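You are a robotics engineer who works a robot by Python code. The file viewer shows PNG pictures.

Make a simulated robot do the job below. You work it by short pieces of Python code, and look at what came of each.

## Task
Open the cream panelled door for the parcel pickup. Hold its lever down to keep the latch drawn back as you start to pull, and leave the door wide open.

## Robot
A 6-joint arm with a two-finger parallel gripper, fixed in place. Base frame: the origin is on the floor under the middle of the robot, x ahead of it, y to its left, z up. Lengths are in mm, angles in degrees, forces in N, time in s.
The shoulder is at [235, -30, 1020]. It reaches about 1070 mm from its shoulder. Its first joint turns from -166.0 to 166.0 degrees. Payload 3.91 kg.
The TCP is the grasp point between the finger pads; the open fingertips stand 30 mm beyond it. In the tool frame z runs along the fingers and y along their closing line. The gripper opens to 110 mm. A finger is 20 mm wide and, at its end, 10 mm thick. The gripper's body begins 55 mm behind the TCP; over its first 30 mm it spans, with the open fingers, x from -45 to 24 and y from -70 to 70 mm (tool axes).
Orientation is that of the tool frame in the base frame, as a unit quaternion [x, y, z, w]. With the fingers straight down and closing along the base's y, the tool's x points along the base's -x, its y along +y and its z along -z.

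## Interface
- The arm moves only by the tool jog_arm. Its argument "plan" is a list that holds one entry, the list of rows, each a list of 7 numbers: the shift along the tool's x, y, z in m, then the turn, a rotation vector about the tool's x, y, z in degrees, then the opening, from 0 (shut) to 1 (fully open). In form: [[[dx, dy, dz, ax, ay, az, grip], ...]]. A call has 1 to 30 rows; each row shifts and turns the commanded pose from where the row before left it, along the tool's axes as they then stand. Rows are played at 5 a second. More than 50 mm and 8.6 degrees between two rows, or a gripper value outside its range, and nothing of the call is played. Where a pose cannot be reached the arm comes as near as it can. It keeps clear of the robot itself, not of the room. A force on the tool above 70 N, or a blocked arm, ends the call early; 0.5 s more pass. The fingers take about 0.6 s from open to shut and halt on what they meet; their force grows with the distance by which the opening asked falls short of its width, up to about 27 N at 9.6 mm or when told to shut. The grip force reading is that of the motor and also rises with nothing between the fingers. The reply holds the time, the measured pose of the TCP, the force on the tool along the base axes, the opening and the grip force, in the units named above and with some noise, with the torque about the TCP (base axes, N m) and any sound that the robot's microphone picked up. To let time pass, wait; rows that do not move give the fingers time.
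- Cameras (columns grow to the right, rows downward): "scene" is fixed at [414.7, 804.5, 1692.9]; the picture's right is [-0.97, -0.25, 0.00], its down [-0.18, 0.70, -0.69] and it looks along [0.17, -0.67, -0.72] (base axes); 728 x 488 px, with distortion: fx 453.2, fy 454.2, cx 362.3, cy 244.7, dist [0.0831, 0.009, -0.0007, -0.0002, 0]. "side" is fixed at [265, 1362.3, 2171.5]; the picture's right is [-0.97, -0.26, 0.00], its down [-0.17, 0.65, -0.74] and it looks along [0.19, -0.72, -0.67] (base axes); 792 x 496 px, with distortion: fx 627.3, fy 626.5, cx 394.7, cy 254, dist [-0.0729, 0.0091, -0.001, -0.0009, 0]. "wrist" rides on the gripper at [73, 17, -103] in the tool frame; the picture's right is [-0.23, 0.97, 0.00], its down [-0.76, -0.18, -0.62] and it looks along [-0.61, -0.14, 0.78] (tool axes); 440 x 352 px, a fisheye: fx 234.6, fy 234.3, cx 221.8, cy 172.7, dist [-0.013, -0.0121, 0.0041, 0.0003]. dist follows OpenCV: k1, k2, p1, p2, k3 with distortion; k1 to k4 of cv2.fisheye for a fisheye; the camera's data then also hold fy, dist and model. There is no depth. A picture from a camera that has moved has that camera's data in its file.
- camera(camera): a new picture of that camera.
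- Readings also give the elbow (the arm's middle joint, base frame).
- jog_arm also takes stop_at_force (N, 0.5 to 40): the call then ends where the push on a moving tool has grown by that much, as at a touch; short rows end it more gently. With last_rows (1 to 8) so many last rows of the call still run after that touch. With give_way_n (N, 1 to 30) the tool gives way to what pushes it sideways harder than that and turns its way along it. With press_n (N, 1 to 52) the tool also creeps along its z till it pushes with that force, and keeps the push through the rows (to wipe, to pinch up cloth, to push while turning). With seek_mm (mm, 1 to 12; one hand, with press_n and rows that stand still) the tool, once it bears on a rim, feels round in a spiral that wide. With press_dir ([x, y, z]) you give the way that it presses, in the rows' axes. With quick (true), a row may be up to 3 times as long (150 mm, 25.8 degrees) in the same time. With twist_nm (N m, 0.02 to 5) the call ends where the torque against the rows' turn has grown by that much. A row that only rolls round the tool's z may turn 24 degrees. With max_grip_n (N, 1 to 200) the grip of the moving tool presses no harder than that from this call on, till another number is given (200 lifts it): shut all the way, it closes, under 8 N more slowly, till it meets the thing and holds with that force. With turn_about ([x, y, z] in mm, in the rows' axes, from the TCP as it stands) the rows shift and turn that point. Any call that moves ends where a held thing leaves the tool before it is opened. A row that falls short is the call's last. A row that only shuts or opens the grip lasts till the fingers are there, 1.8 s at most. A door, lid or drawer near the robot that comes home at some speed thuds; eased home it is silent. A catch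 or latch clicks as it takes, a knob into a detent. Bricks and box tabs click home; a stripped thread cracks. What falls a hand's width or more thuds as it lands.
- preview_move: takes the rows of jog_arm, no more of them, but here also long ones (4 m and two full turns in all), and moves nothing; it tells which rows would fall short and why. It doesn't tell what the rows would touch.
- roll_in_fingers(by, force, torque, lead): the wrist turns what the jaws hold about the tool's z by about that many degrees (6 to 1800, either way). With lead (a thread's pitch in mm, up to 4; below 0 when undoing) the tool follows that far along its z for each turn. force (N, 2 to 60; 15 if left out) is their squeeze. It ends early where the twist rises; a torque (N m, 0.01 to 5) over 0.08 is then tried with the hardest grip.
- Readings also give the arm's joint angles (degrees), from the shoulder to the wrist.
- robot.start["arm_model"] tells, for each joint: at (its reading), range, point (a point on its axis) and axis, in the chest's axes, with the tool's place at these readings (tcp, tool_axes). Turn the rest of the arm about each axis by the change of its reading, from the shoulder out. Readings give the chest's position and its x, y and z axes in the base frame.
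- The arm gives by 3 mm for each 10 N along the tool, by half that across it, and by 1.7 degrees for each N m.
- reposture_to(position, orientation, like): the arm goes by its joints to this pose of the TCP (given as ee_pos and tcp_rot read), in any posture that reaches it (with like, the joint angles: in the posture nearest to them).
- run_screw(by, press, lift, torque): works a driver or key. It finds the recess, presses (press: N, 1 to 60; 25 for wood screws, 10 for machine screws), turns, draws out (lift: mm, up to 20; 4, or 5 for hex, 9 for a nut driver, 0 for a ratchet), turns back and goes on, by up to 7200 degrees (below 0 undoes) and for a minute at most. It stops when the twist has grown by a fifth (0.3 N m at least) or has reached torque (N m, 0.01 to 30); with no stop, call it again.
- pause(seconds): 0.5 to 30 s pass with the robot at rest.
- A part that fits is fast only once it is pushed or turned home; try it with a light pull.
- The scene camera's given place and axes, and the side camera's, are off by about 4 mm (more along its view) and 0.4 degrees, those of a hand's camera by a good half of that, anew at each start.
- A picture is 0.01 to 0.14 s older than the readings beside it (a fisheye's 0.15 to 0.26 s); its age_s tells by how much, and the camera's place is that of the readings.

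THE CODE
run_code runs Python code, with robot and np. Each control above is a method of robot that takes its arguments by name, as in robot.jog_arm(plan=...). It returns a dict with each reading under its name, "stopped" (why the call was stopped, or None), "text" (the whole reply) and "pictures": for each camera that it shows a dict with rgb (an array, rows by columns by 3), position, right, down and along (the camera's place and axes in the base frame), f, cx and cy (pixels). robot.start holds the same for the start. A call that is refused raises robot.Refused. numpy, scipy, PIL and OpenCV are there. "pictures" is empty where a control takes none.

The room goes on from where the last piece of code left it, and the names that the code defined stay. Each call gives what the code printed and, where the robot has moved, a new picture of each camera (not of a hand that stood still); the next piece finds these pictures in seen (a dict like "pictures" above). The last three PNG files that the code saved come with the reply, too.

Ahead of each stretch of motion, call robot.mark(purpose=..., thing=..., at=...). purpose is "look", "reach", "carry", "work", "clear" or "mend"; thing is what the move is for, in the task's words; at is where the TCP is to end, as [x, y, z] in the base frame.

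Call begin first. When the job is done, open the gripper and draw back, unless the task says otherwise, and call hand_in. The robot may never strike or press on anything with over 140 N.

Request:
begin()

```text
The code runs in /workdir/runs/start0.
clock: 0.0
ee_pos: [516.0, 106.5, 1178.6]
tcp_rot: [0.0, 1.0, -0.001, 0.001]
contact_force: [0.0, -0.2, -0.5]
moment: [0.0, 0.03, -0.03]
gripper_width: 110.3
gripper_force: 0.0
joint angles: [-26.0, -21.2, 0.0, 123.7, -0.1, 77.4, 26.0]
elbow: [130.5, -81.2, 1438.5]
chest position: [234.8, -0.1, 1020.1]
chest axes: [[1.0, 0.0, -0.0001], [0.0, 1.0, 0.0], [0.0001, 0.0, 1.0]]
at 0 s; pictures: scene, wrist, side
```

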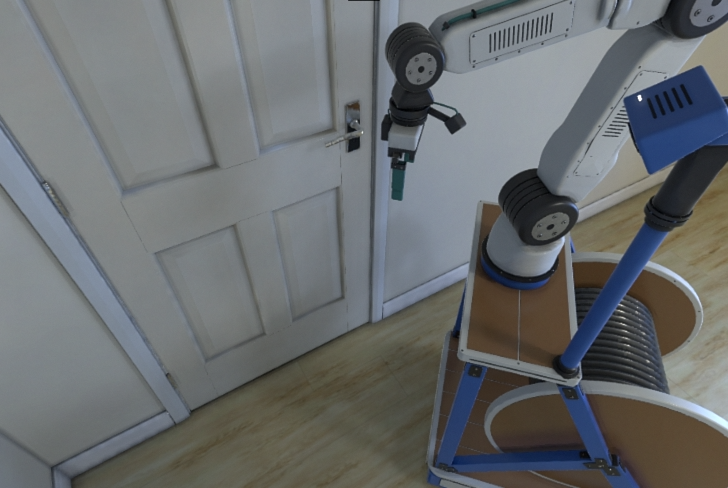

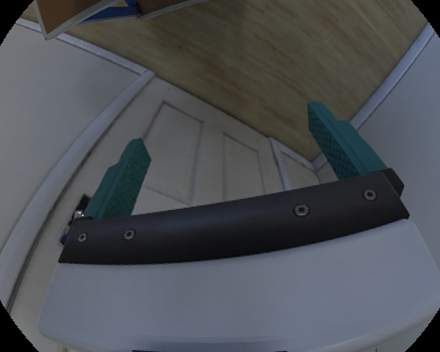

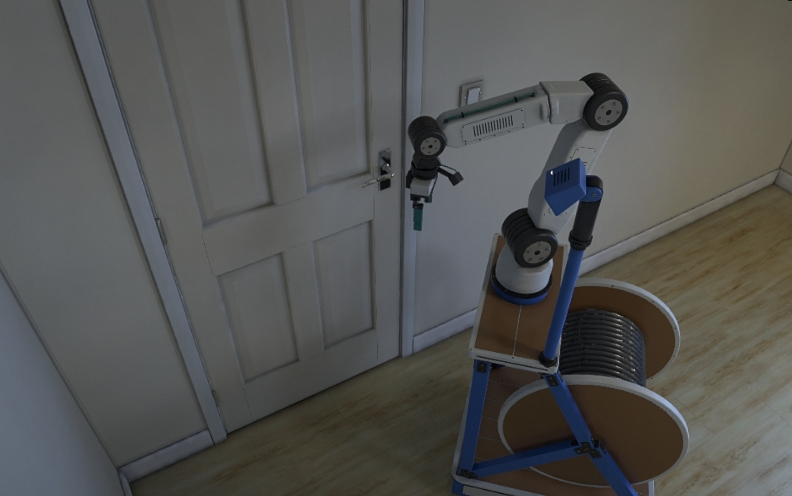

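```python
import numpy as np, cv2
from PIL import Image
print(robot.start.keys())
print(robot.start['arm_model'])
print(robot.start['text'])
P=robot.start['pictures']
for k,v in P.items():
    print(k,{a:(b if a!='rgb' else b.shape) for a,b in v.items()})
    Image.fromarray(v['rgb']).save(f'{k}0.png')
def crop(img,x0,y0,x1,y1,s,name,gain=1.0):
    c=img[y0:y1,x0:x1].astype(float)*gain
    c=np.clip(c,0,255).astype(np.uint8)
    c=cv2.resize(c,None,fx=s,fy=s,interpolation=cv2.INTER_CUBIC)
    Image.fromarray(c).save(name)
crop(P['scene']['rgb'],310,85,410,175,10,'c1.png',1.4)
crop(P['side']['rgb'],340,130,440,220,10,'c2.png',1.7)
```

```text
dict_keys(['stopped', 'text', 'clock', 'ee_pos', 'tcp_rot', 'contact_force', 'moment', 'gripper_width', 'gripper_force', 'joint angles', 'elbow', 'chest position', 'chest axes', 'pictures', 'arm_model'])
{'at': [-25.98, -21.17, 0.0, 123.65, -0.13, 77.41, 26.03], 'range': [[-164.0, 164.0], [-84.0, 118.0], [0.0, 0.0], [2.0, 147.0], [-164.0, 164.0], [-115.0, 115.0], [-172.0, 172.0]], 'point': [[-0.1, -30.0, -149.9], [-0.1, -30.0, 0.1], [-42.0, -50.4, 120.4], [-105.0, -81.1, 416.0], [23.8, -18.3, 426.7], [280.5, 106.7, 363.5], [280.6, 106.7, 293.5]], 'axis': [[0.0001, 0.0, -1.0], [-0.4381, 0.8989, 0.0], [0.0, 0.0, 0.0], [-0.4381, 0.8989, 0.0], [0.8777, 0.4278, -0.2161], [-0.4385, 0.8987, -0.0022], [0.0027, -0.0011, -1.0]], 'slides': [False, False, False, False, False, False, False], 'tcp': [281.0, 106.5, 158.5], 'tool_axes': [[-1.0, 0.0003, -0.0027], [0.0003, 1.0, -0.0011], [0.0027, -0.0011, -1.0]]}
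clock: 0.0
ee_pos: [516.0, 106.5, 1178.6]
tcp_rot: [0.0, 1.0, -0.001, 0.001]
contact_force: [0.0, -0.2, -0.5]
moment: [0.0, 0.03, -0.03]
gripper_width: 110.3
gripper_force: 0.0
joint angles: [-26.0, -21.2, 0.0, 123.7, -0.1, 77.4, 26.0]
elbow: [130.5, -81.2, 1438.5]
chest position: [234.8, -0.1, 1020.1]
chest axes: [[1.0, 0.0, -0.0001], [0.0, 1.0, 0.0], [0.0001, 0.0, 1.0]]
scene {'position': array([ 414.7,  804.5, 1692.9]), 'right': array([-0.9675, -0.2528,  0.    ]), 'down': array([-0.1824,  0.6983, -0.6922]), 'along': array([ 0.175 , -0.6697, -0.7217]), 'f': 453.2, 'cx': 362.3, 'cy': 244.7, 'fy': 454.2, 'dist': array([ 0.0831,  0.009 , -0.0007, -0.0002,  0.    ]), 'model': 'radial', 'age_s': 0.034, 'rgb': (488, 728, 3)}
wrist {'position': array([ 442.9,  122.2, 1280.2]), 'right': array([ 0.2279,  0.9737, -0.0012]), 'down': array([ 0.7591, -0.1769,  0.6264]), 'along': array([ 0.6098, -0.1437, -0.7794]), 'f': 234.6, 'cx': 221.8, 'cy': 172.7, 'fy': 234.3, 'dist': array([-0.013 , -0.0121,  0.0041,  0.0003]), 'model': 'fisheye', 'age_s': 0.232, 'rgb': (352, 440, 3)}
side {'position': array([ 265. , 1362.3, 2171.5]), 'right': array([-0.9669, -0.2553,  0.    ]), 'down': array([-0.1713,  0.6488, -0.7414]), 'along': array([ 0.1893, -0.7169, -0.671 ]), 'f': 627.3, 'cx': 394.7, 'cy': 254.0, 'fy': 626.5, 'dist': array([-0.0729,  0.0091, -0.001 , -0.0009,  0.    ]), 'model': 'radial', 'age_s': 0.046, 'rgb': (496, 792, 3)}
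at 0 s; pictures: side0.png, c1.png, c2.png
```

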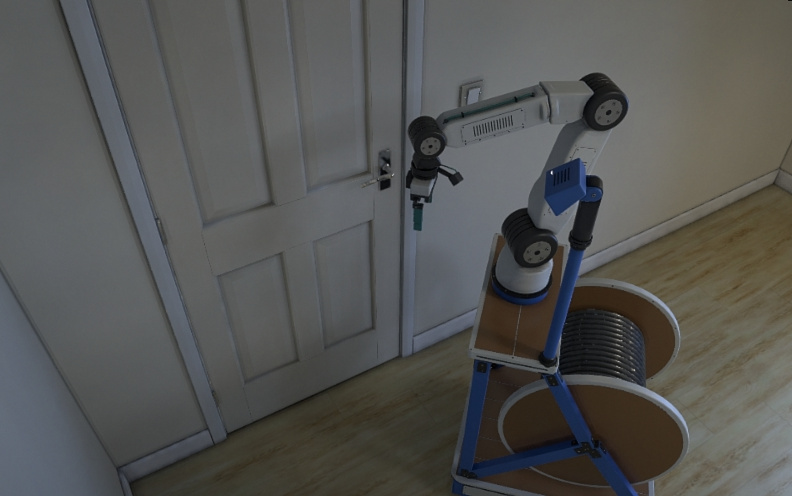

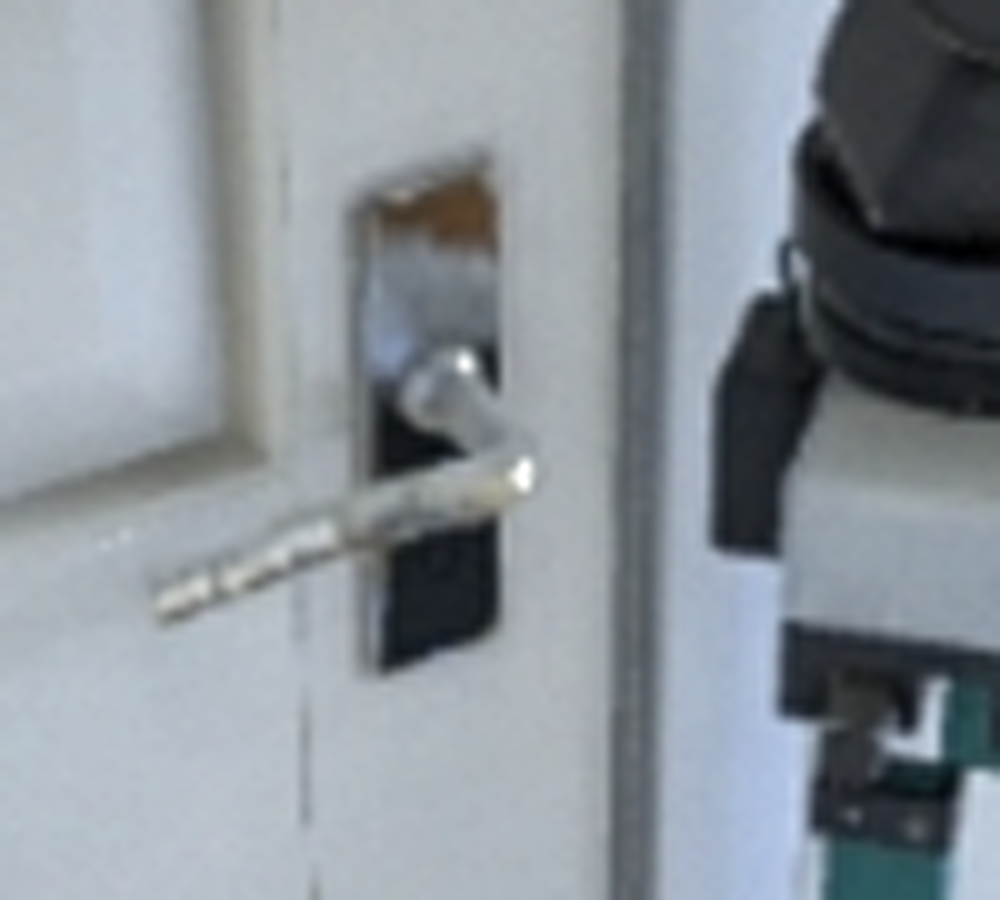

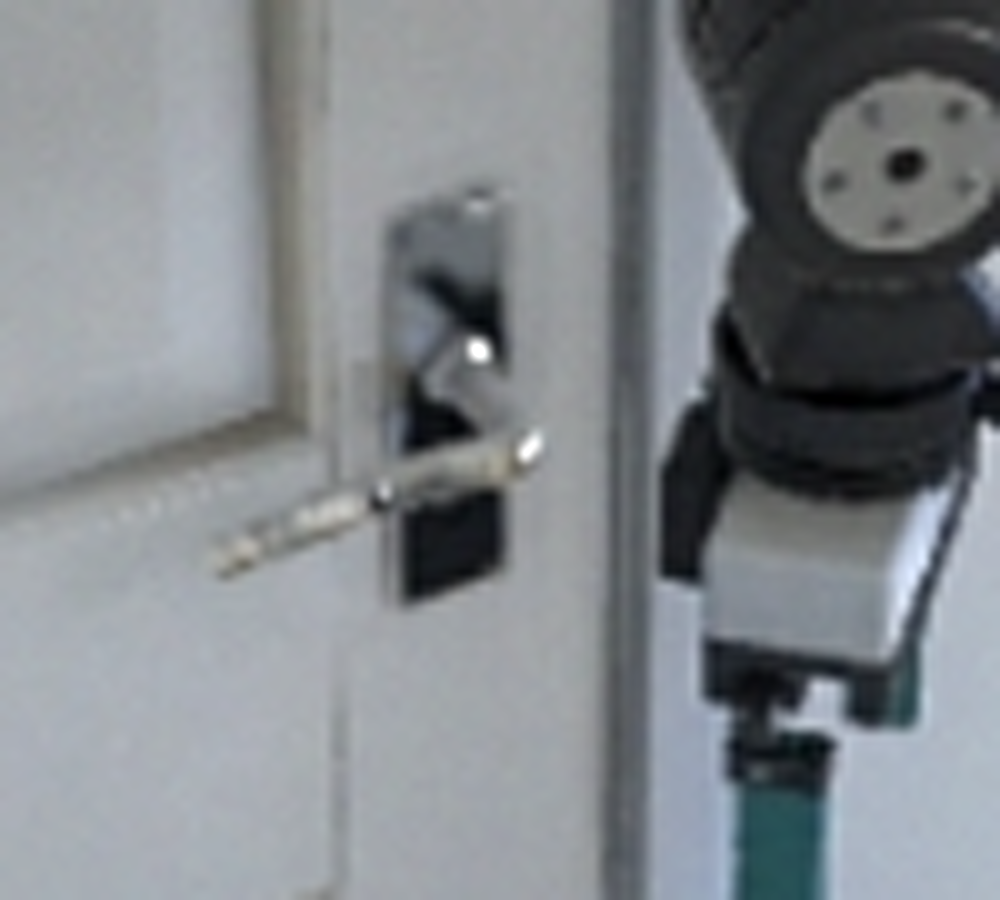

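```python
def ray(c,u,v):
    K=np.array([[c['f'],0,c['cx']],[0,c['fy'],c['cy']],[0,0,1]],float)
    p=np.array([[[u,v]]],float)
    if c['model']=='fisheye':
        n=cv2.fisheye.undistortPoints(p,K,np.array(c['dist'],float))[0,0]
    else:
        n=cv2.undistortPoints(p,K,np.array(c['dist'],float))[0,0]
    d=n[0]*np.array(c['right'])+n[1]*np.array(c['down'])+np.array(c['along'])
    return np.array(c['position'],float),d/np.linalg.norm(d)
def proj(c,X):
    X=np.atleast_2d(np.array(X,float))-np.array(c['position'])
    R=np.array([c['right'],c['down'],c['along']])
    Y=X@R.T
    K=np.array([[c['f'],0,c['cx']],[0,c['fy'],c['cy']],[0,0,1]],float)
    if c['model']=='fisheye':
        r=np.hypot(Y[:,0],Y[:,1]); th=np.arctan2(r,Y[:,2]); k=c['dist']
        td=th*(1+k[0]*th**2+k[1]*th**4+k[2]*th**6+k[3]*th**8)
        return np.c_[c['cx']+c['f']*td*Y[:,0]/r,c['cy']+c['fy']*td*Y[:,1]/r]
    return cv2.projectPoints(Y,np.zeros(3),np.zeros(3),K,np.array(c['dist'],float))[0][:,0]
def onz(c,u,v,z=0):
    o,d=ray(c,u,v); return o+d*(z-o[2])/d[2]
def tri(obs):
    A=np.zeros((3,3));b=np.zeros(3)
    rs=[ray(*o) for o in obs]
    for o,d in rs:
        M=np.eye(3)-np.outer(d,d);A+=M;b+=M@o
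    X=np.linalg.solve(A,b)
    return X,[np.linalg.norm(np.cross(X-o,d)) for o,d in rs]
def gcrop(img,x0,y0,x1,y1,s,name,gain=1.0,step=10,marks=None):
    c=np.clip(img[y0:y1,x0:x1].astype(float)*gain,0,255).astype(np.uint8)
    c=cv2.resize(c,None,fx=s,fy=s,interpolation=cv2.INTER_CUBIC)
    c=np.ascontiguousarray(c)
    for x in range((x0//step+1)*step,x1,step):
        X=int((x-x0+0.5)*s); cv2.line(c,(X,0),(X,8),(255,255,0),1); cv2.putText(c,str(x),(X-12,20),0,0.38,(255,255,0),1)
    for y in range((y0//step+1)*step,y1,step):
        Y=int((y-y0+0.5)*s); cv2.line(c,(0,Y),(8,Y),(255,255,0),1); cv2.putText(c,str(y),(10,Y+4),0,0.38,(255,255,0),1)
    if marks is not None:
        for u,v in marks:
            cv2.circle(c,(int((u-x0+0.5)*s),int((v-y0+0.5)*s)),2,(255,0,0),-1)
    Image.fromarray(c).save(name)
S=P['scene'];D=P['side'];W=P['wrist']
gcrop(S['rgb'],140,280,420,450,5,'c1.png',1.7)
gcrop(D['rgb'],180,310,440,460,5,'c2.png',2.2)
gcrop(W['rgb'],0,0,440,352,3,'c3.png',1.6,20)
```

```text
at 0 s; pictures: c1.png, c2.png, c3.png
```

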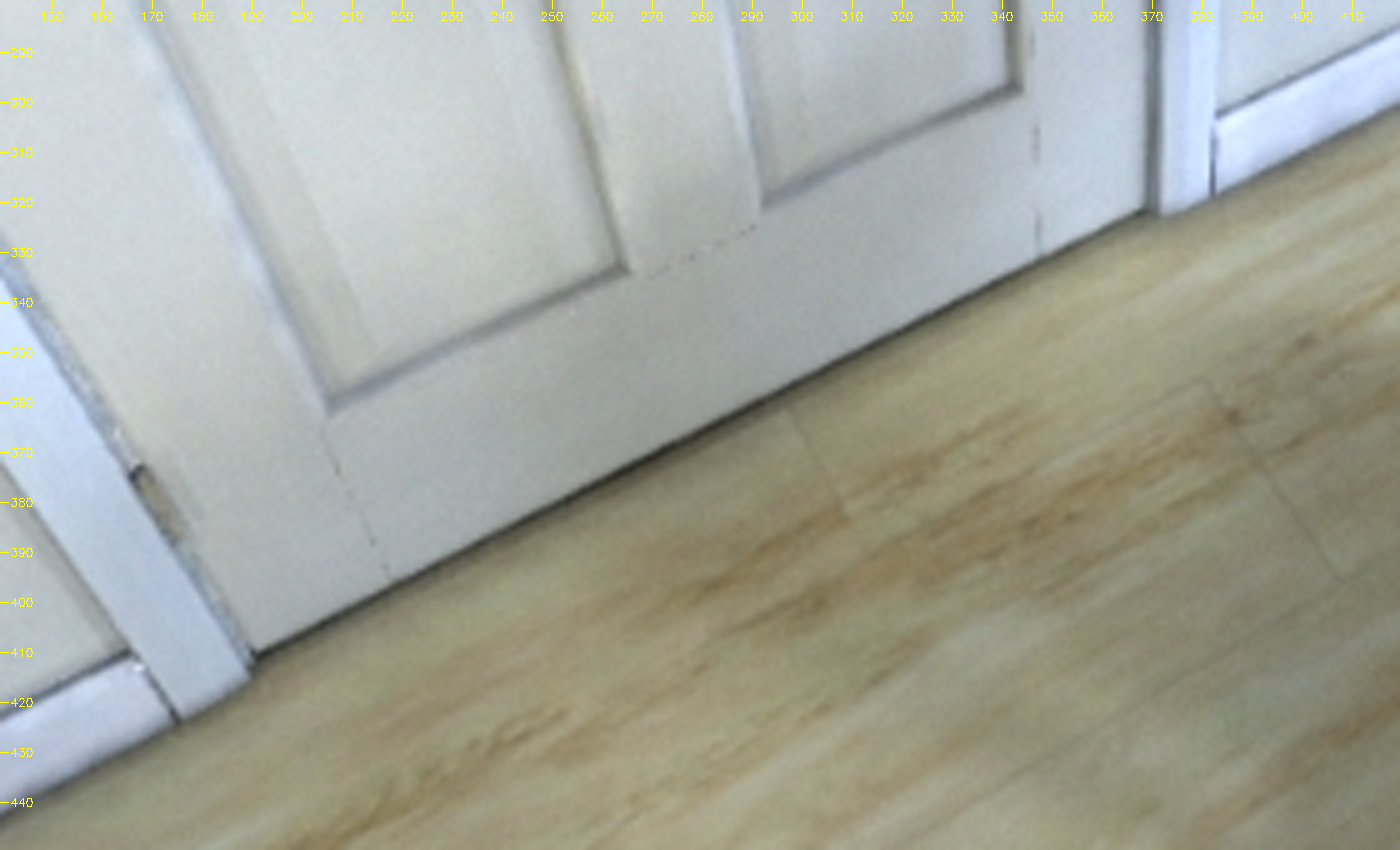

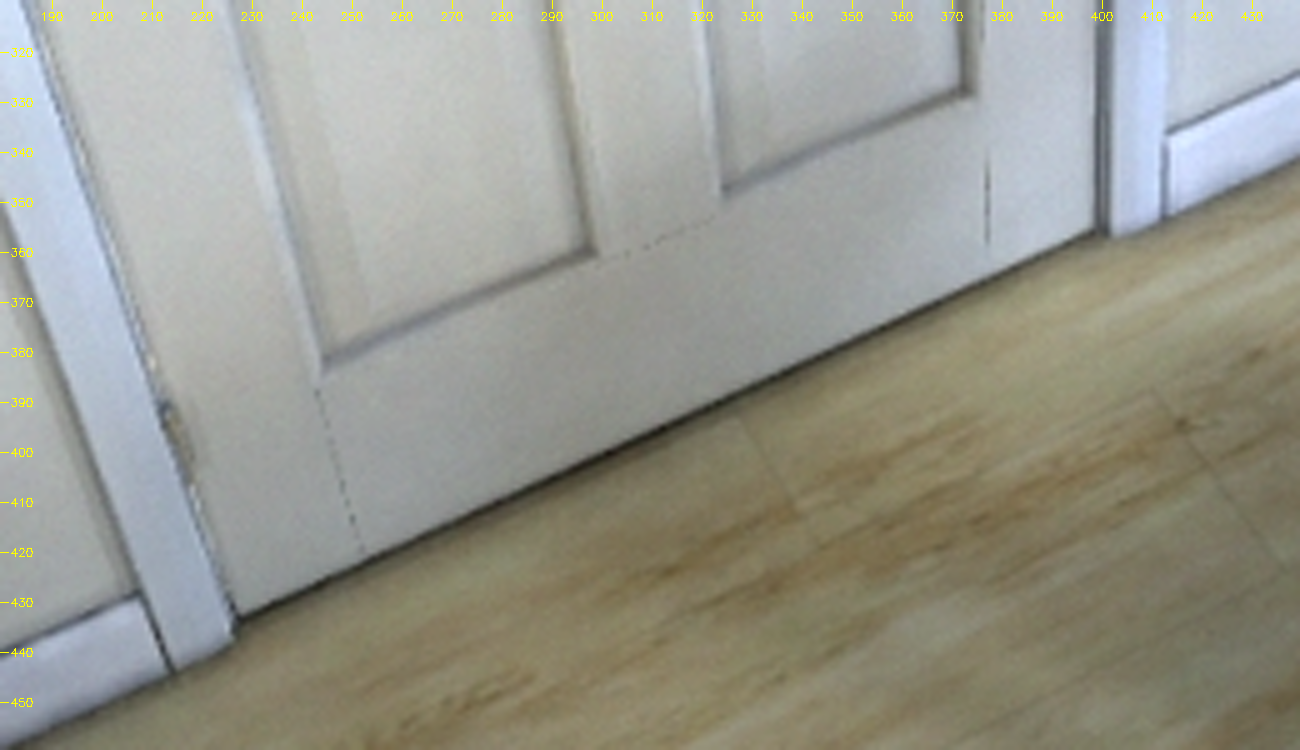

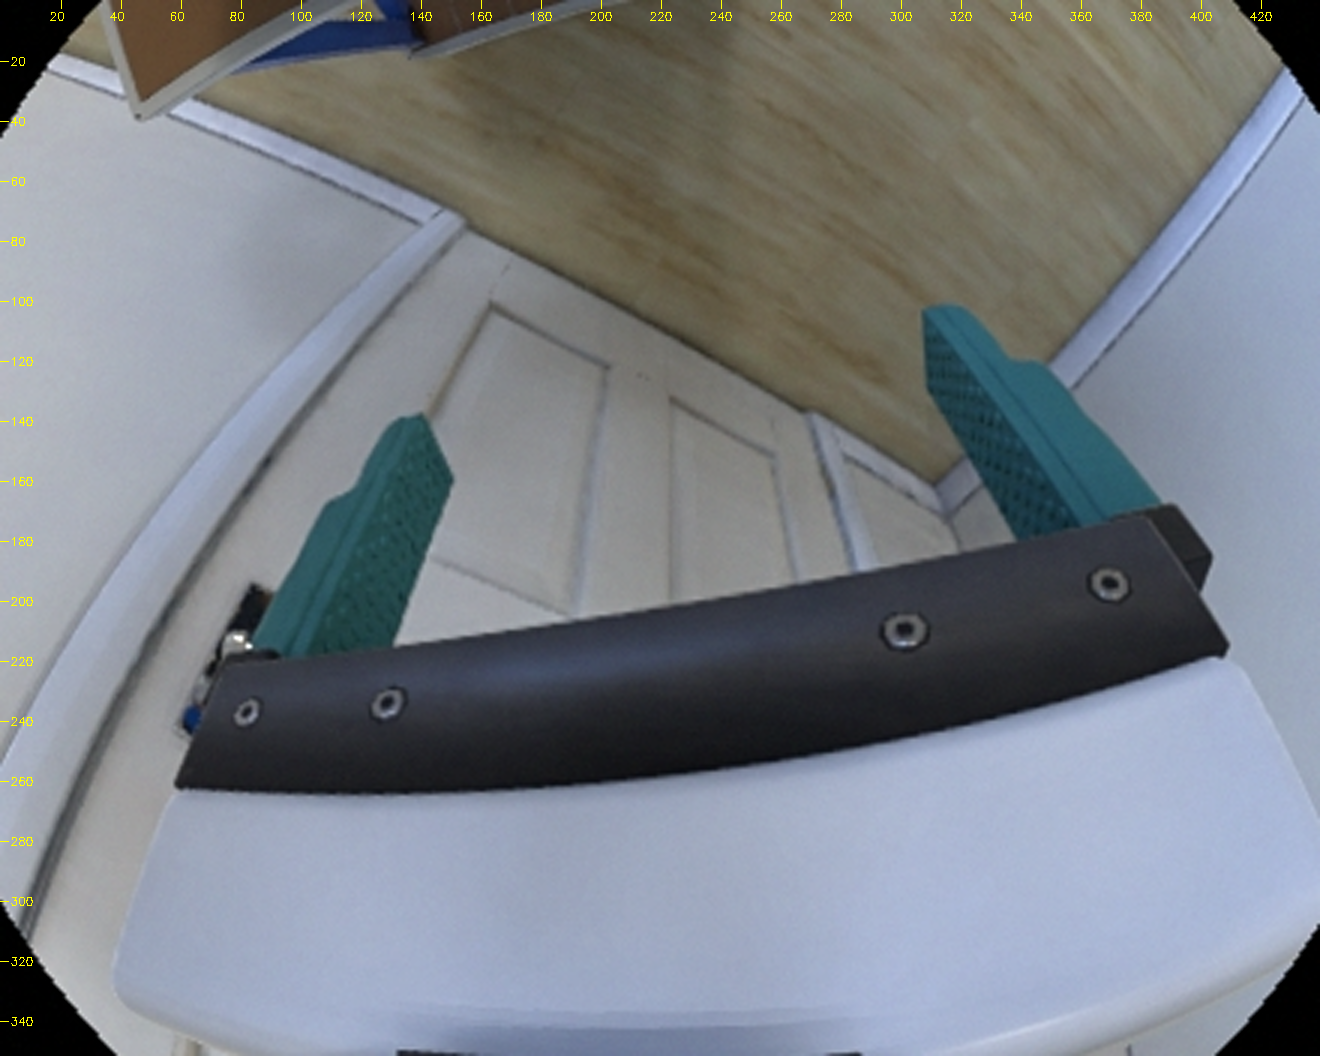

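```python
np.set_printoptions(precision=1,suppress=True,linewidth=160)
print('door bottom hinge corner', onz(S,190.8,410.3,8), onz(D,227,432.7,8), onz(W,268.5,137.3,8))
print('door bottom latch corner', onz(S,368.8,321.2,8), onz(D,398.7,355.3,8), onz(W,155.3,75.5,8))
print('architrave R', onz(S,372.3,323,0),onz(S,382,319,0), onz(D,402,357.3,0),onz(D,412,353.5,0))
print('architrave L', onz(S,175.5,424,0),onz(S,189.5,416,0), onz(D,214,444,0),onz(D,226.5,437.5,0))
print('corner', onz(S,72,478,0), onz(D,131,481,0), onz(W,311.5,161.5,0))
print('skirt far', onz(D,777,182,0))
print('side wall', onz(W,350,119,0), onz(W,426,23,0))
print('panel corner', tri([(S,205.3,362.3),(D,244.2,384.3),(W,258,150.3)]))
print('panel corner', tri([(S,344,297.8),(D,374.3,329),(W,163.3,100.3)]))
print('panel corner', tri([(S,265.5,334.3),(D,299,360.3),(W,223,131.5)]))
print('panel corner', tri([(S,292,322),(D,324,349.3),(W,202.7,121.3)]))
print('plate lower right', tri([(S,359.3,147.5),(D,390.0,186.5),(W,83,194.3)]))
print('plate upper right', tri([(S,359,100.5),(D,390.3,148),(W,58,241.5)]))
print('lever elbow', tri([(S,361,131.8),(D,391.8,174.5)]))
print('lever tip', tri([(S,325.3,145),(D,361.2,185.7)]))
```

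```text
door bottom hinge corner [1228.7  235.8    8. ] [1245.7  236.2    8. ] [1225.2  240.9    8. ]
door bottom latch corner [ 677.  -313.2    8. ] [ 689.8 -315.     8. ] [ 673.2 -315.6    8. ]
architrave R [ 661.  -313.3   -0. ] [ 624.1 -344.8    0. ] [ 674.6 -314.1    0. ] [ 637.3 -345.8    0. ]
architrave L [1259.9  291.5    0. ] [1226.   253.5    0. ] [1276.3  292.2    0. ] [1241.7  252.5    0. ]
corner [1491.9  524.5    0. ] [1507.4  521.1    0. ] [1489.6  529.3    0. ]
skirt far [-1215.4 -2186.9     0. ]
side wall [1192.7  816.1    0. ] [ 507.6 1500.1    0. ]
panel corner (array([1159.6,  151.1,  239.4]), [np.float64(3.6822942176817084), np.float64(9.241783975063122), np.float64(7.216754541425122)])
panel corner (array([ 766.8, -241.9,  238.3]), [np.float64(3.0028246864938644), np.float64(7.414673698061647), np.float64(4.729447346709026)])
panel corner (array([999.8,  -3.6, 247.5]), [np.float64(4.010768276716246), np.float64(8.294621229104592), np.float64(4.497305070580712)])
panel corner (array([929.4, -90. , 231.6]), [np.float64(3.6077872704951397), np.float64(9.273288659649712), np.float64(5.720301329831611)])
plate lower right (array([ 716.1, -298.8,  918.1]), [np.float64(3.9671423373615857), np.float64(4.603134303250651), np.float64(1.3835532147090954)])
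plate upper right (array([ 718.4, -308.2, 1063.3]), [np.float64(4.180708141954261), np.float64(4.351715343442795), np.float64(1.8637565163678587)])
lever elbow (array([ 711.4, -303.3,  967.9]), [np.float64(3.2678972493606544), np.float64(3.2678972493607765)])
lever tip (array([ 823.8, -308.6,  899.2]), [np.float64(1.8674076235652415), np.float64(1.8674076235651118)])
at 0 s; pictures: none, as the robot has not moved
```

```python
from scipy.spatial.transform import Rotation as Rot
H0=np.array([1227.,238.,0]); e0=np.array([-1,-1,0])/2**.5; n0=np.array([-1,1,0])/2**.5
def onplane(c,u,v,off=0,H=None,n=None):
    H=H0 if H is None else H; n=n0 if n is None else n
    o,d=ray(c,u,v); t=((H+off*n-o)@n)/(d@n); return o+t*d
def dc(X): X=np.array(X)-H0; return np.array([X@e0,X@n0,X[2]])
for nm,s,d in [('plate TL',(345.7,105.2),(378.5,151.5)),('plate TR',(358.7,100.6),(390.2,148)),('plate BL',(347.5,151.8),(379.8,190)),('plate BR',(359.3,147.7),(390,186.3)),('spindle',(354,123.8),(385.7,167.6))]:
    print(nm,dc(onplane(S,*s,6)),dc(onplane(D,*d,6)))
for off in (45,55,65):
    print(off,'elbow',dc(onplane(S,361,131.8,off)),dc(onplane(D,391.8,174.5,off)),'tip',dc(onplane(S,325.3,145,off)),dc(onplane(D,361.2,185.7,off)))
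print('hinge mid',dc(onplane(S,44,183,5)),dc(onplane(S,65,216,5)),dc(onplane(D,157,219,5)),dc(onplane(D,164,243,5)))
print('edge',dc(onplane(S,372,100)),dc(onplane(D,401,150)))
print('stand top', tri([(S,459,356),(D,470,354)]), tri([(S,479,201),(D,494,234),(W,45.7,39.3)]), tri([(S,581,381),(D,558,373)]))
print('stand low', tri([(S,427,462),(D,451,473)]), tri([(S,446,331),(W,138,19)]))
print('mast head', tri([(S,624,98),(D,546,171)]),tri([(S,650,174),(D,556,215)]),tri([(S,701,66),(D,580,158)]))
print('switch',dc(onplane(D,472,94,0)))
gcrop(S['rgb'],370,0,728,300,4,'c1.png',1.4,20)
gcrop(D['rgb'],390,50,660,330,4,'c2.png',1.7,20)
gcrop(S['rgb'],10,150,110,250,8,'c3.png',1.7,10)
```

```text
plate TL [ 690.7    6.  1078.2] [ 682.     6.  1093.3]
plate TR [ 730.2    6.  1080.2] [ 724.3    6.  1092.6]
plate BL [692.    6.  933.2] [683.9   6.  943.2]
plate BR [731.2   6.  933.5] [722.7   6.  944.1]
spindle [ 714.8    6.  1016.1] [ 707.1    6.  1023.9]
45 elbow [ 714.4   45.  1012.6] [ 707.3   45.  1020.4] tip [ 605.4   45.  1007.7] [ 597.    45.  1016.8]
55 elbow [ 708.6   55.  1019.9] [ 701.5   55.  1028.5] tip [ 600.8   55.  1015.1] [ 592.    55.  1024.8]
65 elbow [ 702.8   65.  1027.2] [ 695.8   65.  1036.5] tip [ 596.1   65.  1022.5] [ 587.    65.  1032.9]
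hinge mid [  -1.8    5.  1091.7] [  -3.5    5.  1002.8] [ -10.5    5.  1103. ] [ -12.4    5.  1016.7]
edge [ 775.5    0.  1066.5] [ 767.7    0.  1067.8]
stand top (array([342.4, 264.5, 824.5]), [np.float64(0.03181733625114915), np.float64(0.03181733625123948)]) (array([ 345.3, -235.8,  844.5]), [np.float64(3.0447897701673), np.float64(4.976815119000164), np.float64(4.765315188839282)]) (array([ 98.7, 250.1, 807.5]), [np.float64(5.079771325059846), np.float64(5.079771325059927)])
stand low (array([350.3, 245.3, 135.7]), [np.float64(4.650342076331463), np.float64(4.650342076331302)]) (array([ 342.3, -259.5,  141.7]), [np.float64(4.769215532328614), np.float64(4.769215532328628)])
mast head (array([ 233.2,  192. , 1394.4]), [np.float64(2.9206068751556455), np.float64(2.920606875155699)]) (array([ 199.1,  289.1, 1353.9]), [np.float64(2.9112372667446236), np.float64(2.9112372667448687)]) (array([ 168.4,  182.6, 1434.3]), [np.float64(2.0805884450978525), np.float64(2.080588445097903)])
switch [1035.2    0.  1196.5]
at 0 s; pictures: c1.png, c2.png, c3.png
```

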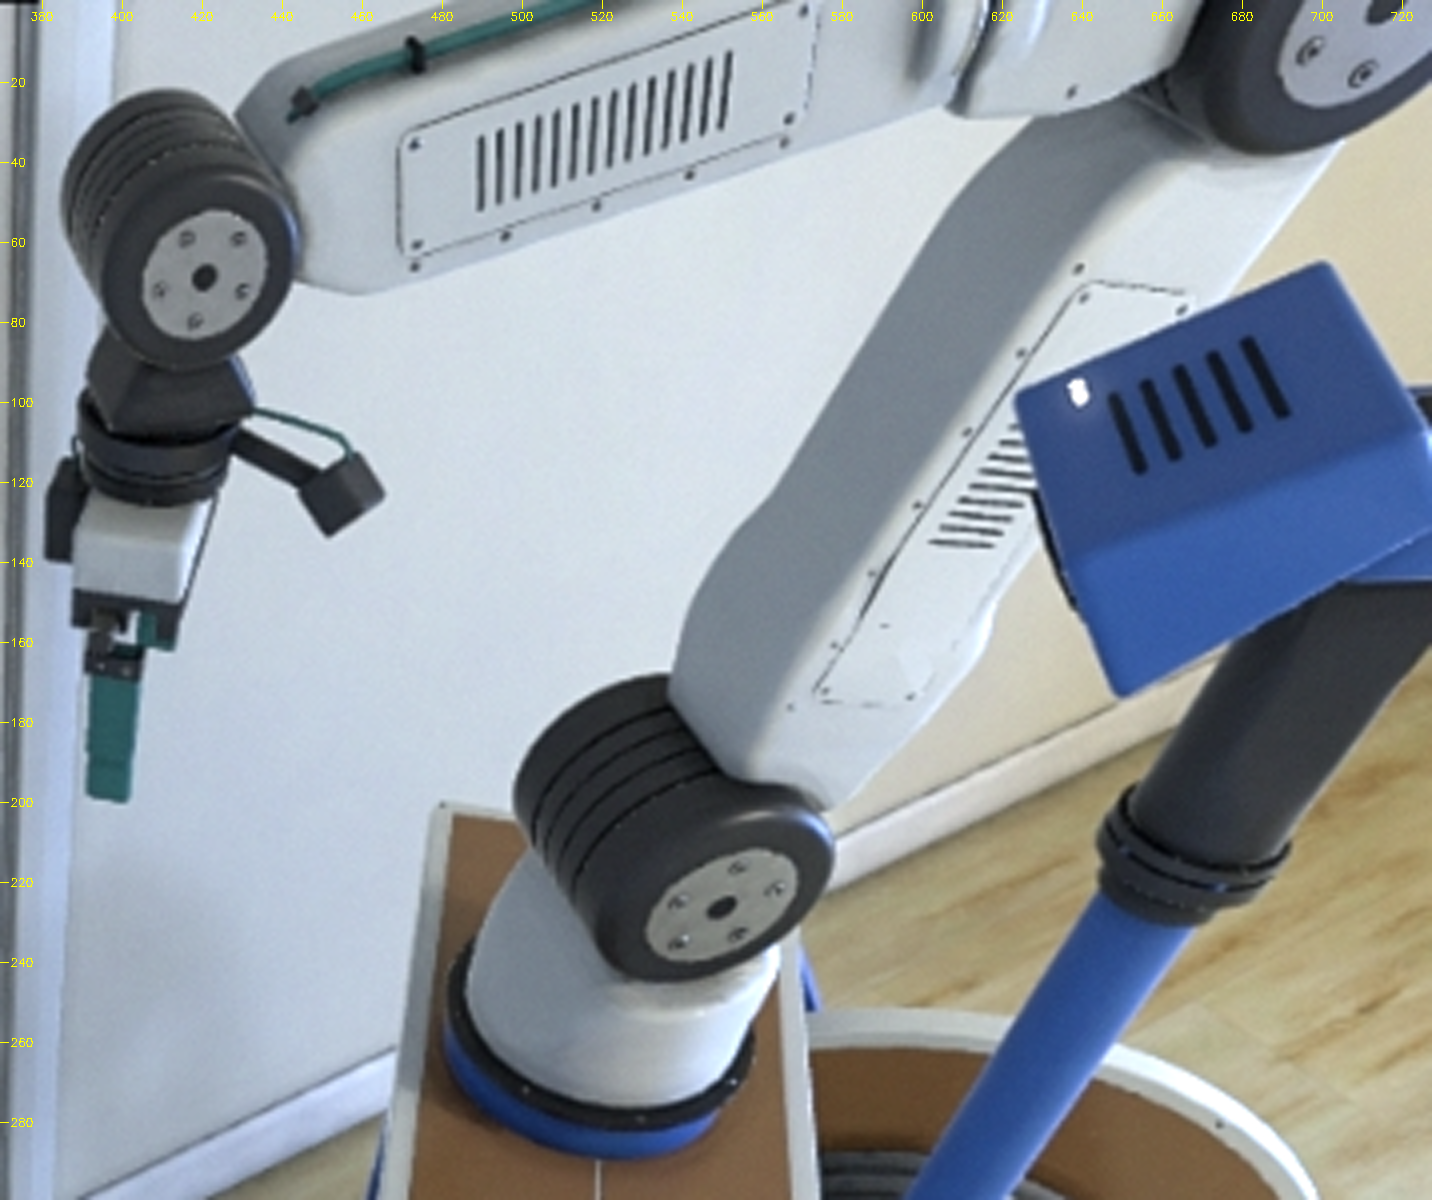

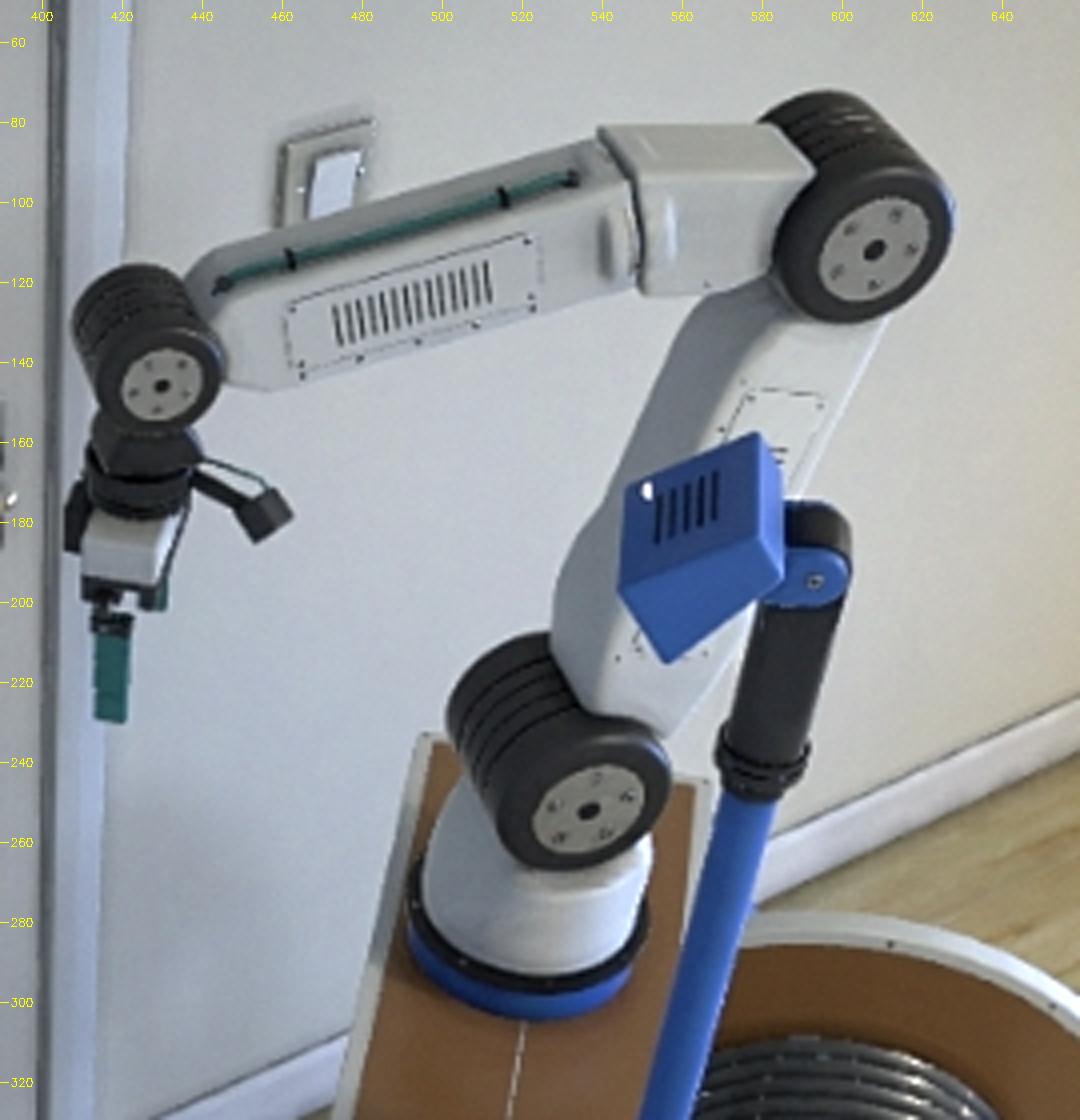

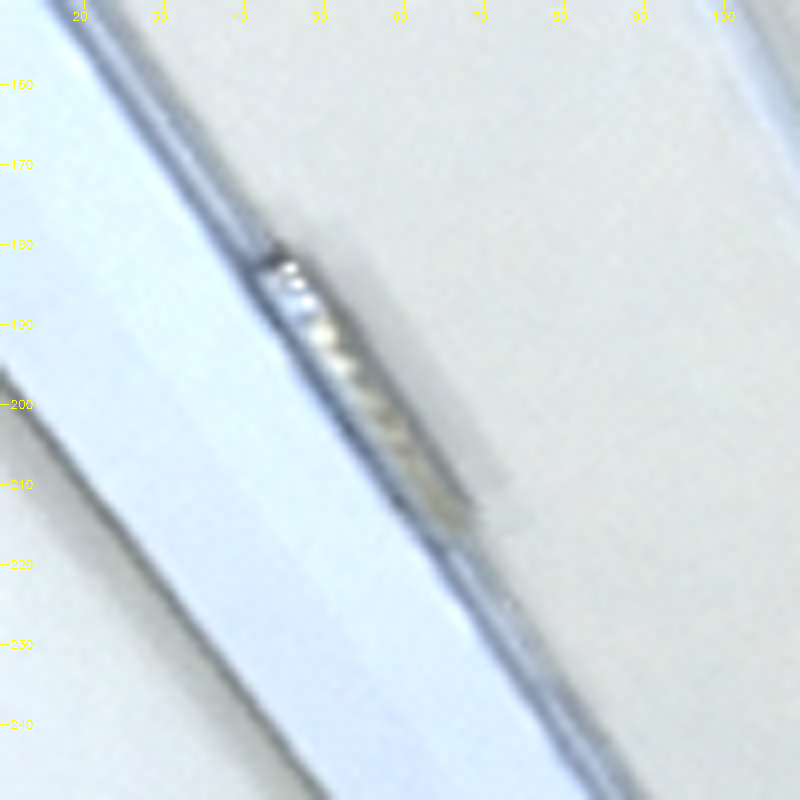

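```python
from scipy.optimize import least_squares
am=robot.start['arm_model']; CH=np.array(robot.start['chest position'])
idx=[0,1,3,4,5,6]
q0=np.array(am['at'])[idx]; PT=np.array(am['point'])[idx]+CH; AX=np.array(am['axis'])[idx]; AX/=np.linalg.norm(AX,axis=1)[:,None]
RNG=np.array(am['range'])[idx]
T0=np.array(am['tcp'])+CH; R0=Rot.from_matrix(np.array(am['tool_axes']).T).as_matrix()
def fk(q,full=False):
    R=np.eye(3);t=np.zeros(3);fr=[]
    for i in range(6):
        Ri=Rot.from_rotvec(AX[i]*np.radians(q[i]-q0[i])).as_matrix()
        t=t+R@(PT[i]-Ri@PT[i]); R=R@Ri; fr.append((R.copy(),t.copy()))
    p=R@T0+t; Rt=R@R0
    return (p,Rt,fr) if full else (p,Rt)
def ik(p,R,qs):
    def f(q):
        pp,RR=fk(q); return np.r_[pp-p,200*Rot.from_matrix(R.T@RR).as_rotvec()]
    s=least_squares(f,np.clip(qs,RNG[:,0]+.01,RNG[:,1]-.01),bounds=(RNG[:,0],RNG[:,1]))
    return s.x,np.linalg.norm(s.fun)
def spheres(q,w=110):
    p,R,fr=fk(q,True); out=[]
    J=lambda i:fr[i][0]@PT[i]+fr[i][1]; A=lambda i:fr[i][0]@AX[i]
    sh,el,f4,wr=J(1),J(2),J(3),J(4)
    for s in(-30,30): out.append(('sh',sh+s*A(1),78)); out.append(('el',el+s*A(2),70))
    for s in(-20,20): out.append(('wr',wr+s*A(4),52))
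    for t in np.linspace(0.15,.9,7): out.append(('up',sh+(el-sh)*t,72))
    for t in np.linspace(0,.85,7): out.append(('fore',f4+(wr-f4)*t,55))
    T=lambda v:p+R@np.array(v,float)
    out.append(('flange',T([0,0,-140]),45))
    for y in(-45,0,45):
        for z in (-75,-105): out.append(('body',T([-8,y,z]),36))
    out.append(('cam',T([80,18,-113]),28))
    for sg in(-1,1):
        for z in(20,0,-20,-40): out.append(('fing',T([0,sg*(w/2+5),z]),11))
    return out
def Rz(a): return Rot.from_euler('z',a,degrees=True).as_matrix()
def doorframe(th,H=None):
    H=H0 if H is None else H
    return H,Rz(-th)@e0,Rz(-th)@n0
DW=778;DT=42
def clear(q,th,w=110,skip=()):
    H,e,n=doorframe(th); res={}
    for nm,c,r in spheres(q,w):
        if nm in skip: continue
        a=(c-H)@e;b=(c-H)@n
        d=np.hypot(max(a-DW,0,-a),max(b,-DT-b,0))-r
        # wall beyond the latch jamb
        a0=(c-H0)@e0;b0=(c-H0)@n0
        dw=np.hypot(max(DW-a0,0),max(b0-20,0))-r
        res[nm]=min(res.get(nm,1e9),d); res['wall']=min(res.get('wall',1e9),dw)
    return {k:int(v) for k,v in res.items()}
def grasp_pose(th,phi,pitch=0,rs=713,zs=1012,off=55,L=62,yaw=0):
    H,e,n=doorframe(th); up=np.array([0,0,1.])
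    sp=H+rs*e+off*n+zs*up
    x=e*np.cos(np.radians(phi))+up*np.sin(np.radians(phi))  # from tip to spindle
    u=np.cross(x,n); u*=np.sign(u[2])
    z=-n*np.cos(np.radians(pitch))-u*np.sin(np.radians(pitch))
    R=np.c_[x,np.cross(z,x),z]
    return sp-L*x,R
for pitch in (0,20,35):
    q=np.array([0,10,140,60,60,0.]);print('pitch',pitch)
    for th,phi in [(0,0),(0,40),(5,40),(10,20),(15,0),(20,0),(25,0),(30,0),(35,0),(40,0)]:
        p,R=grasp_pose(th,phi,pitch); q,e=ik(p,R,q); print(th,phi,p,q,round(e,1),clear(q,th,16))
```

```text
pitch 0
0 0 [ 727.8 -183.4 1012. ] [   1.4   19.6  143.4 -135.1   77.8   78.1] 0.0 {'sh': 431, 'wall': 116, 'el': 288, 'wr': 208, 'up': 320, 'fore': 214, 'flange': 149, 'body': 93, 'cam': 139, 'fing': 23}
0 40 [ 717.5 -193.7  972.1] [   3.2   25.9  144.4 -137.8   82.8   43.5] 0.0 {'sh': 432, 'wall': 94, 'el': 254, 'wr': 208, 'up': 289, 'fore': 210, 'flange': 149, 'body': 93, 'cam': 139, 'fing': 23}
5 40 [ 681.8 -147.6  972.1] [  -7.2   25.1  147.  -122.2   85.8   43.3] 1.7 {'sh': 363, 'wall': 121, 'el': 218, 'wr': 207, 'up': 253, 'fore': 207, 'flange': 149, 'body': 93, 'cam': 139, 'fing': 23}
10 20 [659.1 -92.5 990.8] [ -19.    21.8  146.7 -105.7   86.9   59. ] 0.0 {'sh': 298, 'wall': 175, 'el': 196, 'wr': 208, 'up': 228, 'fore': 207, 'flange': 150, 'body': 94, 'cam': 140, 'fing': 24}
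15 0 [ 635.7  -39.9 1012. ] [-29.3  19.2 144.3 -90.6  89.8  73.5] 0.0 {'sh': 240, 'wall': 230, 'el': 164, 'wr': 208, 'up': 195, 'fore': 205, 'flange': 150, 'body': 94, 'cam': 140, 'fing': 24}
20 0 [ 613.7   12.7 1012. ] [-38.   21.2 140.1 -77.7  94.1  71.8] 0.0 {'sh': 193, 'wall': 284, 'el': 124, 'wr': 208, 'up': 153, 'fore': 183, 'flange': 150, 'body': 93, 'cam': 140, 'fing': 24}
25 0 [ 596.4   67.  1012. ] [-44.8  24.1 134.2 -66.8  99.   70.1] 0.0 {'sh': 163, 'wall': 340, 'el': 84, 'wr': 208, 'up': 110, 'fore': 159, 'flange': 149, 'body': 93, 'cam': 139, 'fing': 23}
30 0 [ 583.9  122.6 1012. ] [-49.8  27.6 126.8 -57.9 104.3  68.6] 0.0 {'sh': 154, 'wall': 384, 'el': 44, 'wr': 208, 'up': 69, 'fore': 132, 'flange': 149, 'body': 93, 'cam': 139, 'fing': 23}
35 0 [ 576.3  179.1 1012. ] [-53.3  31.8 118.2 -50.7 110.   67.2] 0.0 {'sh': 158, 'wall': 384, 'el': 4, 'wr': 208, 'up': 30, 'fore': 104, 'flange': 149, 'body': 93, 'cam': 139, 'fing': 23}
40 0 [ 573.7  236.1 1012. ] [-55.8  36.1 109.  -45.1 115.   66.1] 5.1 {'sh': 185, 'wall': 384, 'el': -32, 'wr': 206, 'up': 1, 'fore': 73, 'flange': 148, 'body': 91, 'cam': 137, 'fing': 22}
pitch 20
0 0 [ 727.8 -183.4 1012. ] [   2.8    9.5  141.4 -124.9   50.4   64.9] 0.0 {'sh': 432, 'wall': 116, 'el': 343, 'wr': 192, 'up': 368, 'fore': 208, 'flange': 141, 'body': 74, 'cam': 139, 'fing': 20}
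0 40 [ 717.5 -193.7  972.1] [  -0.7   19.6  139.  -114.1   64.8   28.1] 0.0 {'sh': 430, 'wall': 91, 'el': 292, 'wr': 189, 'up': 324, 'fore': 203, 'flange': 141, 'body': 74, 'cam': 139, 'fing': 20}
5 40 [ 681.8 -147.6  972.1] [  -9.4   18.4  141.4 -101.2   69.8   27.7] 0.0 {'sh': 362, 'wall': 121, 'el': 247, 'wr': 189, 'up': 280, 'fore': 200, 'flange': 141, 'body': 74, 'cam': 139, 'fing': 20}
10 20 [659.1 -92.5 990.8] [-18.1  12.7 142.8 -90.8  69.   42.8] 0.0 {'sh': 298, 'wall': 176, 'el': 219, 'wr': 190, 'up': 250, 'fore': 197, 'flange': 141, 'body': 74, 'cam': 139, 'fing': 20}
15 0 [ 635.7  -39.9 1012. ] [-27.3   8.  143.4 -82.5  71.2  59.8] 0.0 {'sh': 241, 'wall': 227, 'el': 186, 'wr': 192, 'up': 215, 'fore': 193, 'flange': 141, 'body': 74, 'cam': 139, 'fing': 20}
20 0 [ 613.7   12.7 1012. ] [-36.1  10.6 139.7 -70.5  78.   60.2] 0.0 {'sh': 193, 'wall': 281, 'el': 133, 'wr': 192, 'up': 163, 'fore': 165, 'flange': 141, 'body': 74, 'cam': 139, 'fing': 20}
25 0 [ 596.4   67.  1012. ] [-43.2  14.2 134.2 -60.2  84.4  61.1] 0.0 {'sh': 163, 'wall': 337, 'el': 84, 'wr': 192, 'up': 115, 'fore': 132, 'flange': 141, 'body': 74, 'cam': 139, 'fing': 20}
30 0 [ 583.9  122.6 1012. ] [-48.5  18.6 127.2 -51.6  90.5  62.1] 0.0 {'sh': 155, 'wall': 384, 'el': 41, 'wr': 192, 'up': 73, 'fore': 102, 'flange': 141, 'body': 74, 'cam': 139, 'fing': 20}
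35 0 [ 576.3  179.1 1012. ] [-52.3  23.5 119.  -44.4  96.5  63.1] 0.0 {'sh': 158, 'wall': 384, 'el': 5, 'wr': 192, 'up': 40, 'fore': 72, 'flange': 141, 'body': 74, 'cam': 139, 'fing': 20}
40 0 [ 573.7  236.1 1012. ] [-54.9  28.9 109.6 -38.4 102.7  64. ] 0.0 {'sh': 185, 'wall': 384, 'el': -16, 'wr': 192, 'up': 20, 'fore': 44, 'flange': 141, 'body': 74, 'cam': 139, 'fing': 20}
pitch 35
0 0 [ 727.8 -183.4 1012. ] [   5.3    5.2  137.1 -105.8   33.    44.1] 0.0 {'sh': 433, 'wall': 116, 'el': 369, 'wr': 162, 'up': 389, 'fore': 188, 'flange': 124, 'body': 54, 'cam': 129, 'fing': 20}
0 40 [ 717.5 -193.7  972.1] [ -1.2  17.8 132.9 -93.2  58.   11.3] 0.0 {'sh': 430, 'wall': 90, 'el': 302, 'wr': 159, 'up': 333, 'fore': 182, 'flange': 124, 'body': 54, 'cam': 129, 'fing': 20}
5 40 [ 681.8 -147.6  972.1] [ -8.5  16.4 135.3 -83.   63.9  12.7] 0.0 {'sh': 363, 'wall': 124, 'el': 254, 'wr': 159, 'up': 286, 'fore': 178, 'flange': 124, 'body': 54, 'cam': 129, 'fing': 20}
10 20 [659.1 -92.5 990.8] [-15.2   8.6 138.4 -75.5  59.8  27.2] 0.0 {'sh': 299, 'wall': 175, 'el': 232, 'wr': 160, 'up': 260, 'fore': 176, 'flange': 124, 'body': 54, 'cam': 129, 'fing': 20}
15 0 [ 635.7  -39.9 1012. ] [-23.2   1.7 141.5 -71.9  58.8  45.9] 0.0 {'sh': 242, 'wall': 226, 'el': 211, 'wr': 162, 'up': 235, 'fore': 171, 'flange': 124, 'body': 54, 'cam': 129, 'fing': 20}
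20 0 [ 613.7   12.7 1012. ] [-32.3   3.9 138.7 -62.1  66.9  49.2] 0.0 {'sh': 195, 'wall': 280, 'el': 153, 'wr': 163, 'up': 179, 'fore': 149, 'flange': 124, 'body': 54, 'cam': 129, 'fing': 20}
25 0 [ 596.4   67.  1012. ] [-39.9   7.6 134.1 -53.2  74.   52.6] 0.0 {'sh': 165, 'wall': 336, 'el': 101, 'wr': 163, 'up': 129, 'fore': 111, 'flange': 124, 'body': 54, 'cam': 129, 'fing': 20}
30 0 [ 583.9  122.6 1012. ] [-45.8  12.1 127.8 -45.5  80.3  55.9] 0.0 {'sh': 156, 'wall': 384, 'el': 58, 'wr': 164, 'up': 87, 'fore': 76, 'flange': 124, 'body': 54, 'cam': 129, 'fing': 20}
35 0 [ 576.3  179.1 1012. ] [-50.2  17.2 120.3 -38.9  86.2  58.8] 0.0 {'sh': 159, 'wall': 384, 'el': 28, 'wr': 165, 'up': 59, 'fore': 43, 'flange': 124, 'body': 54, 'cam': 129, 'fing': 20}
40 0 [ 573.7  236.1 1012. ] [-53.2  22.8 111.5 -33.1  92.1  61.5] 0.0 {'sh': 186, 'wall': 384, 'el': 5, 'wr': 165, 'up': 38, 'fore': 13, 'flange': 124, 'body': 54, 'cam': 129, 'fing': 20}
at 0 s; pictures: none, as the robot has not moved
```

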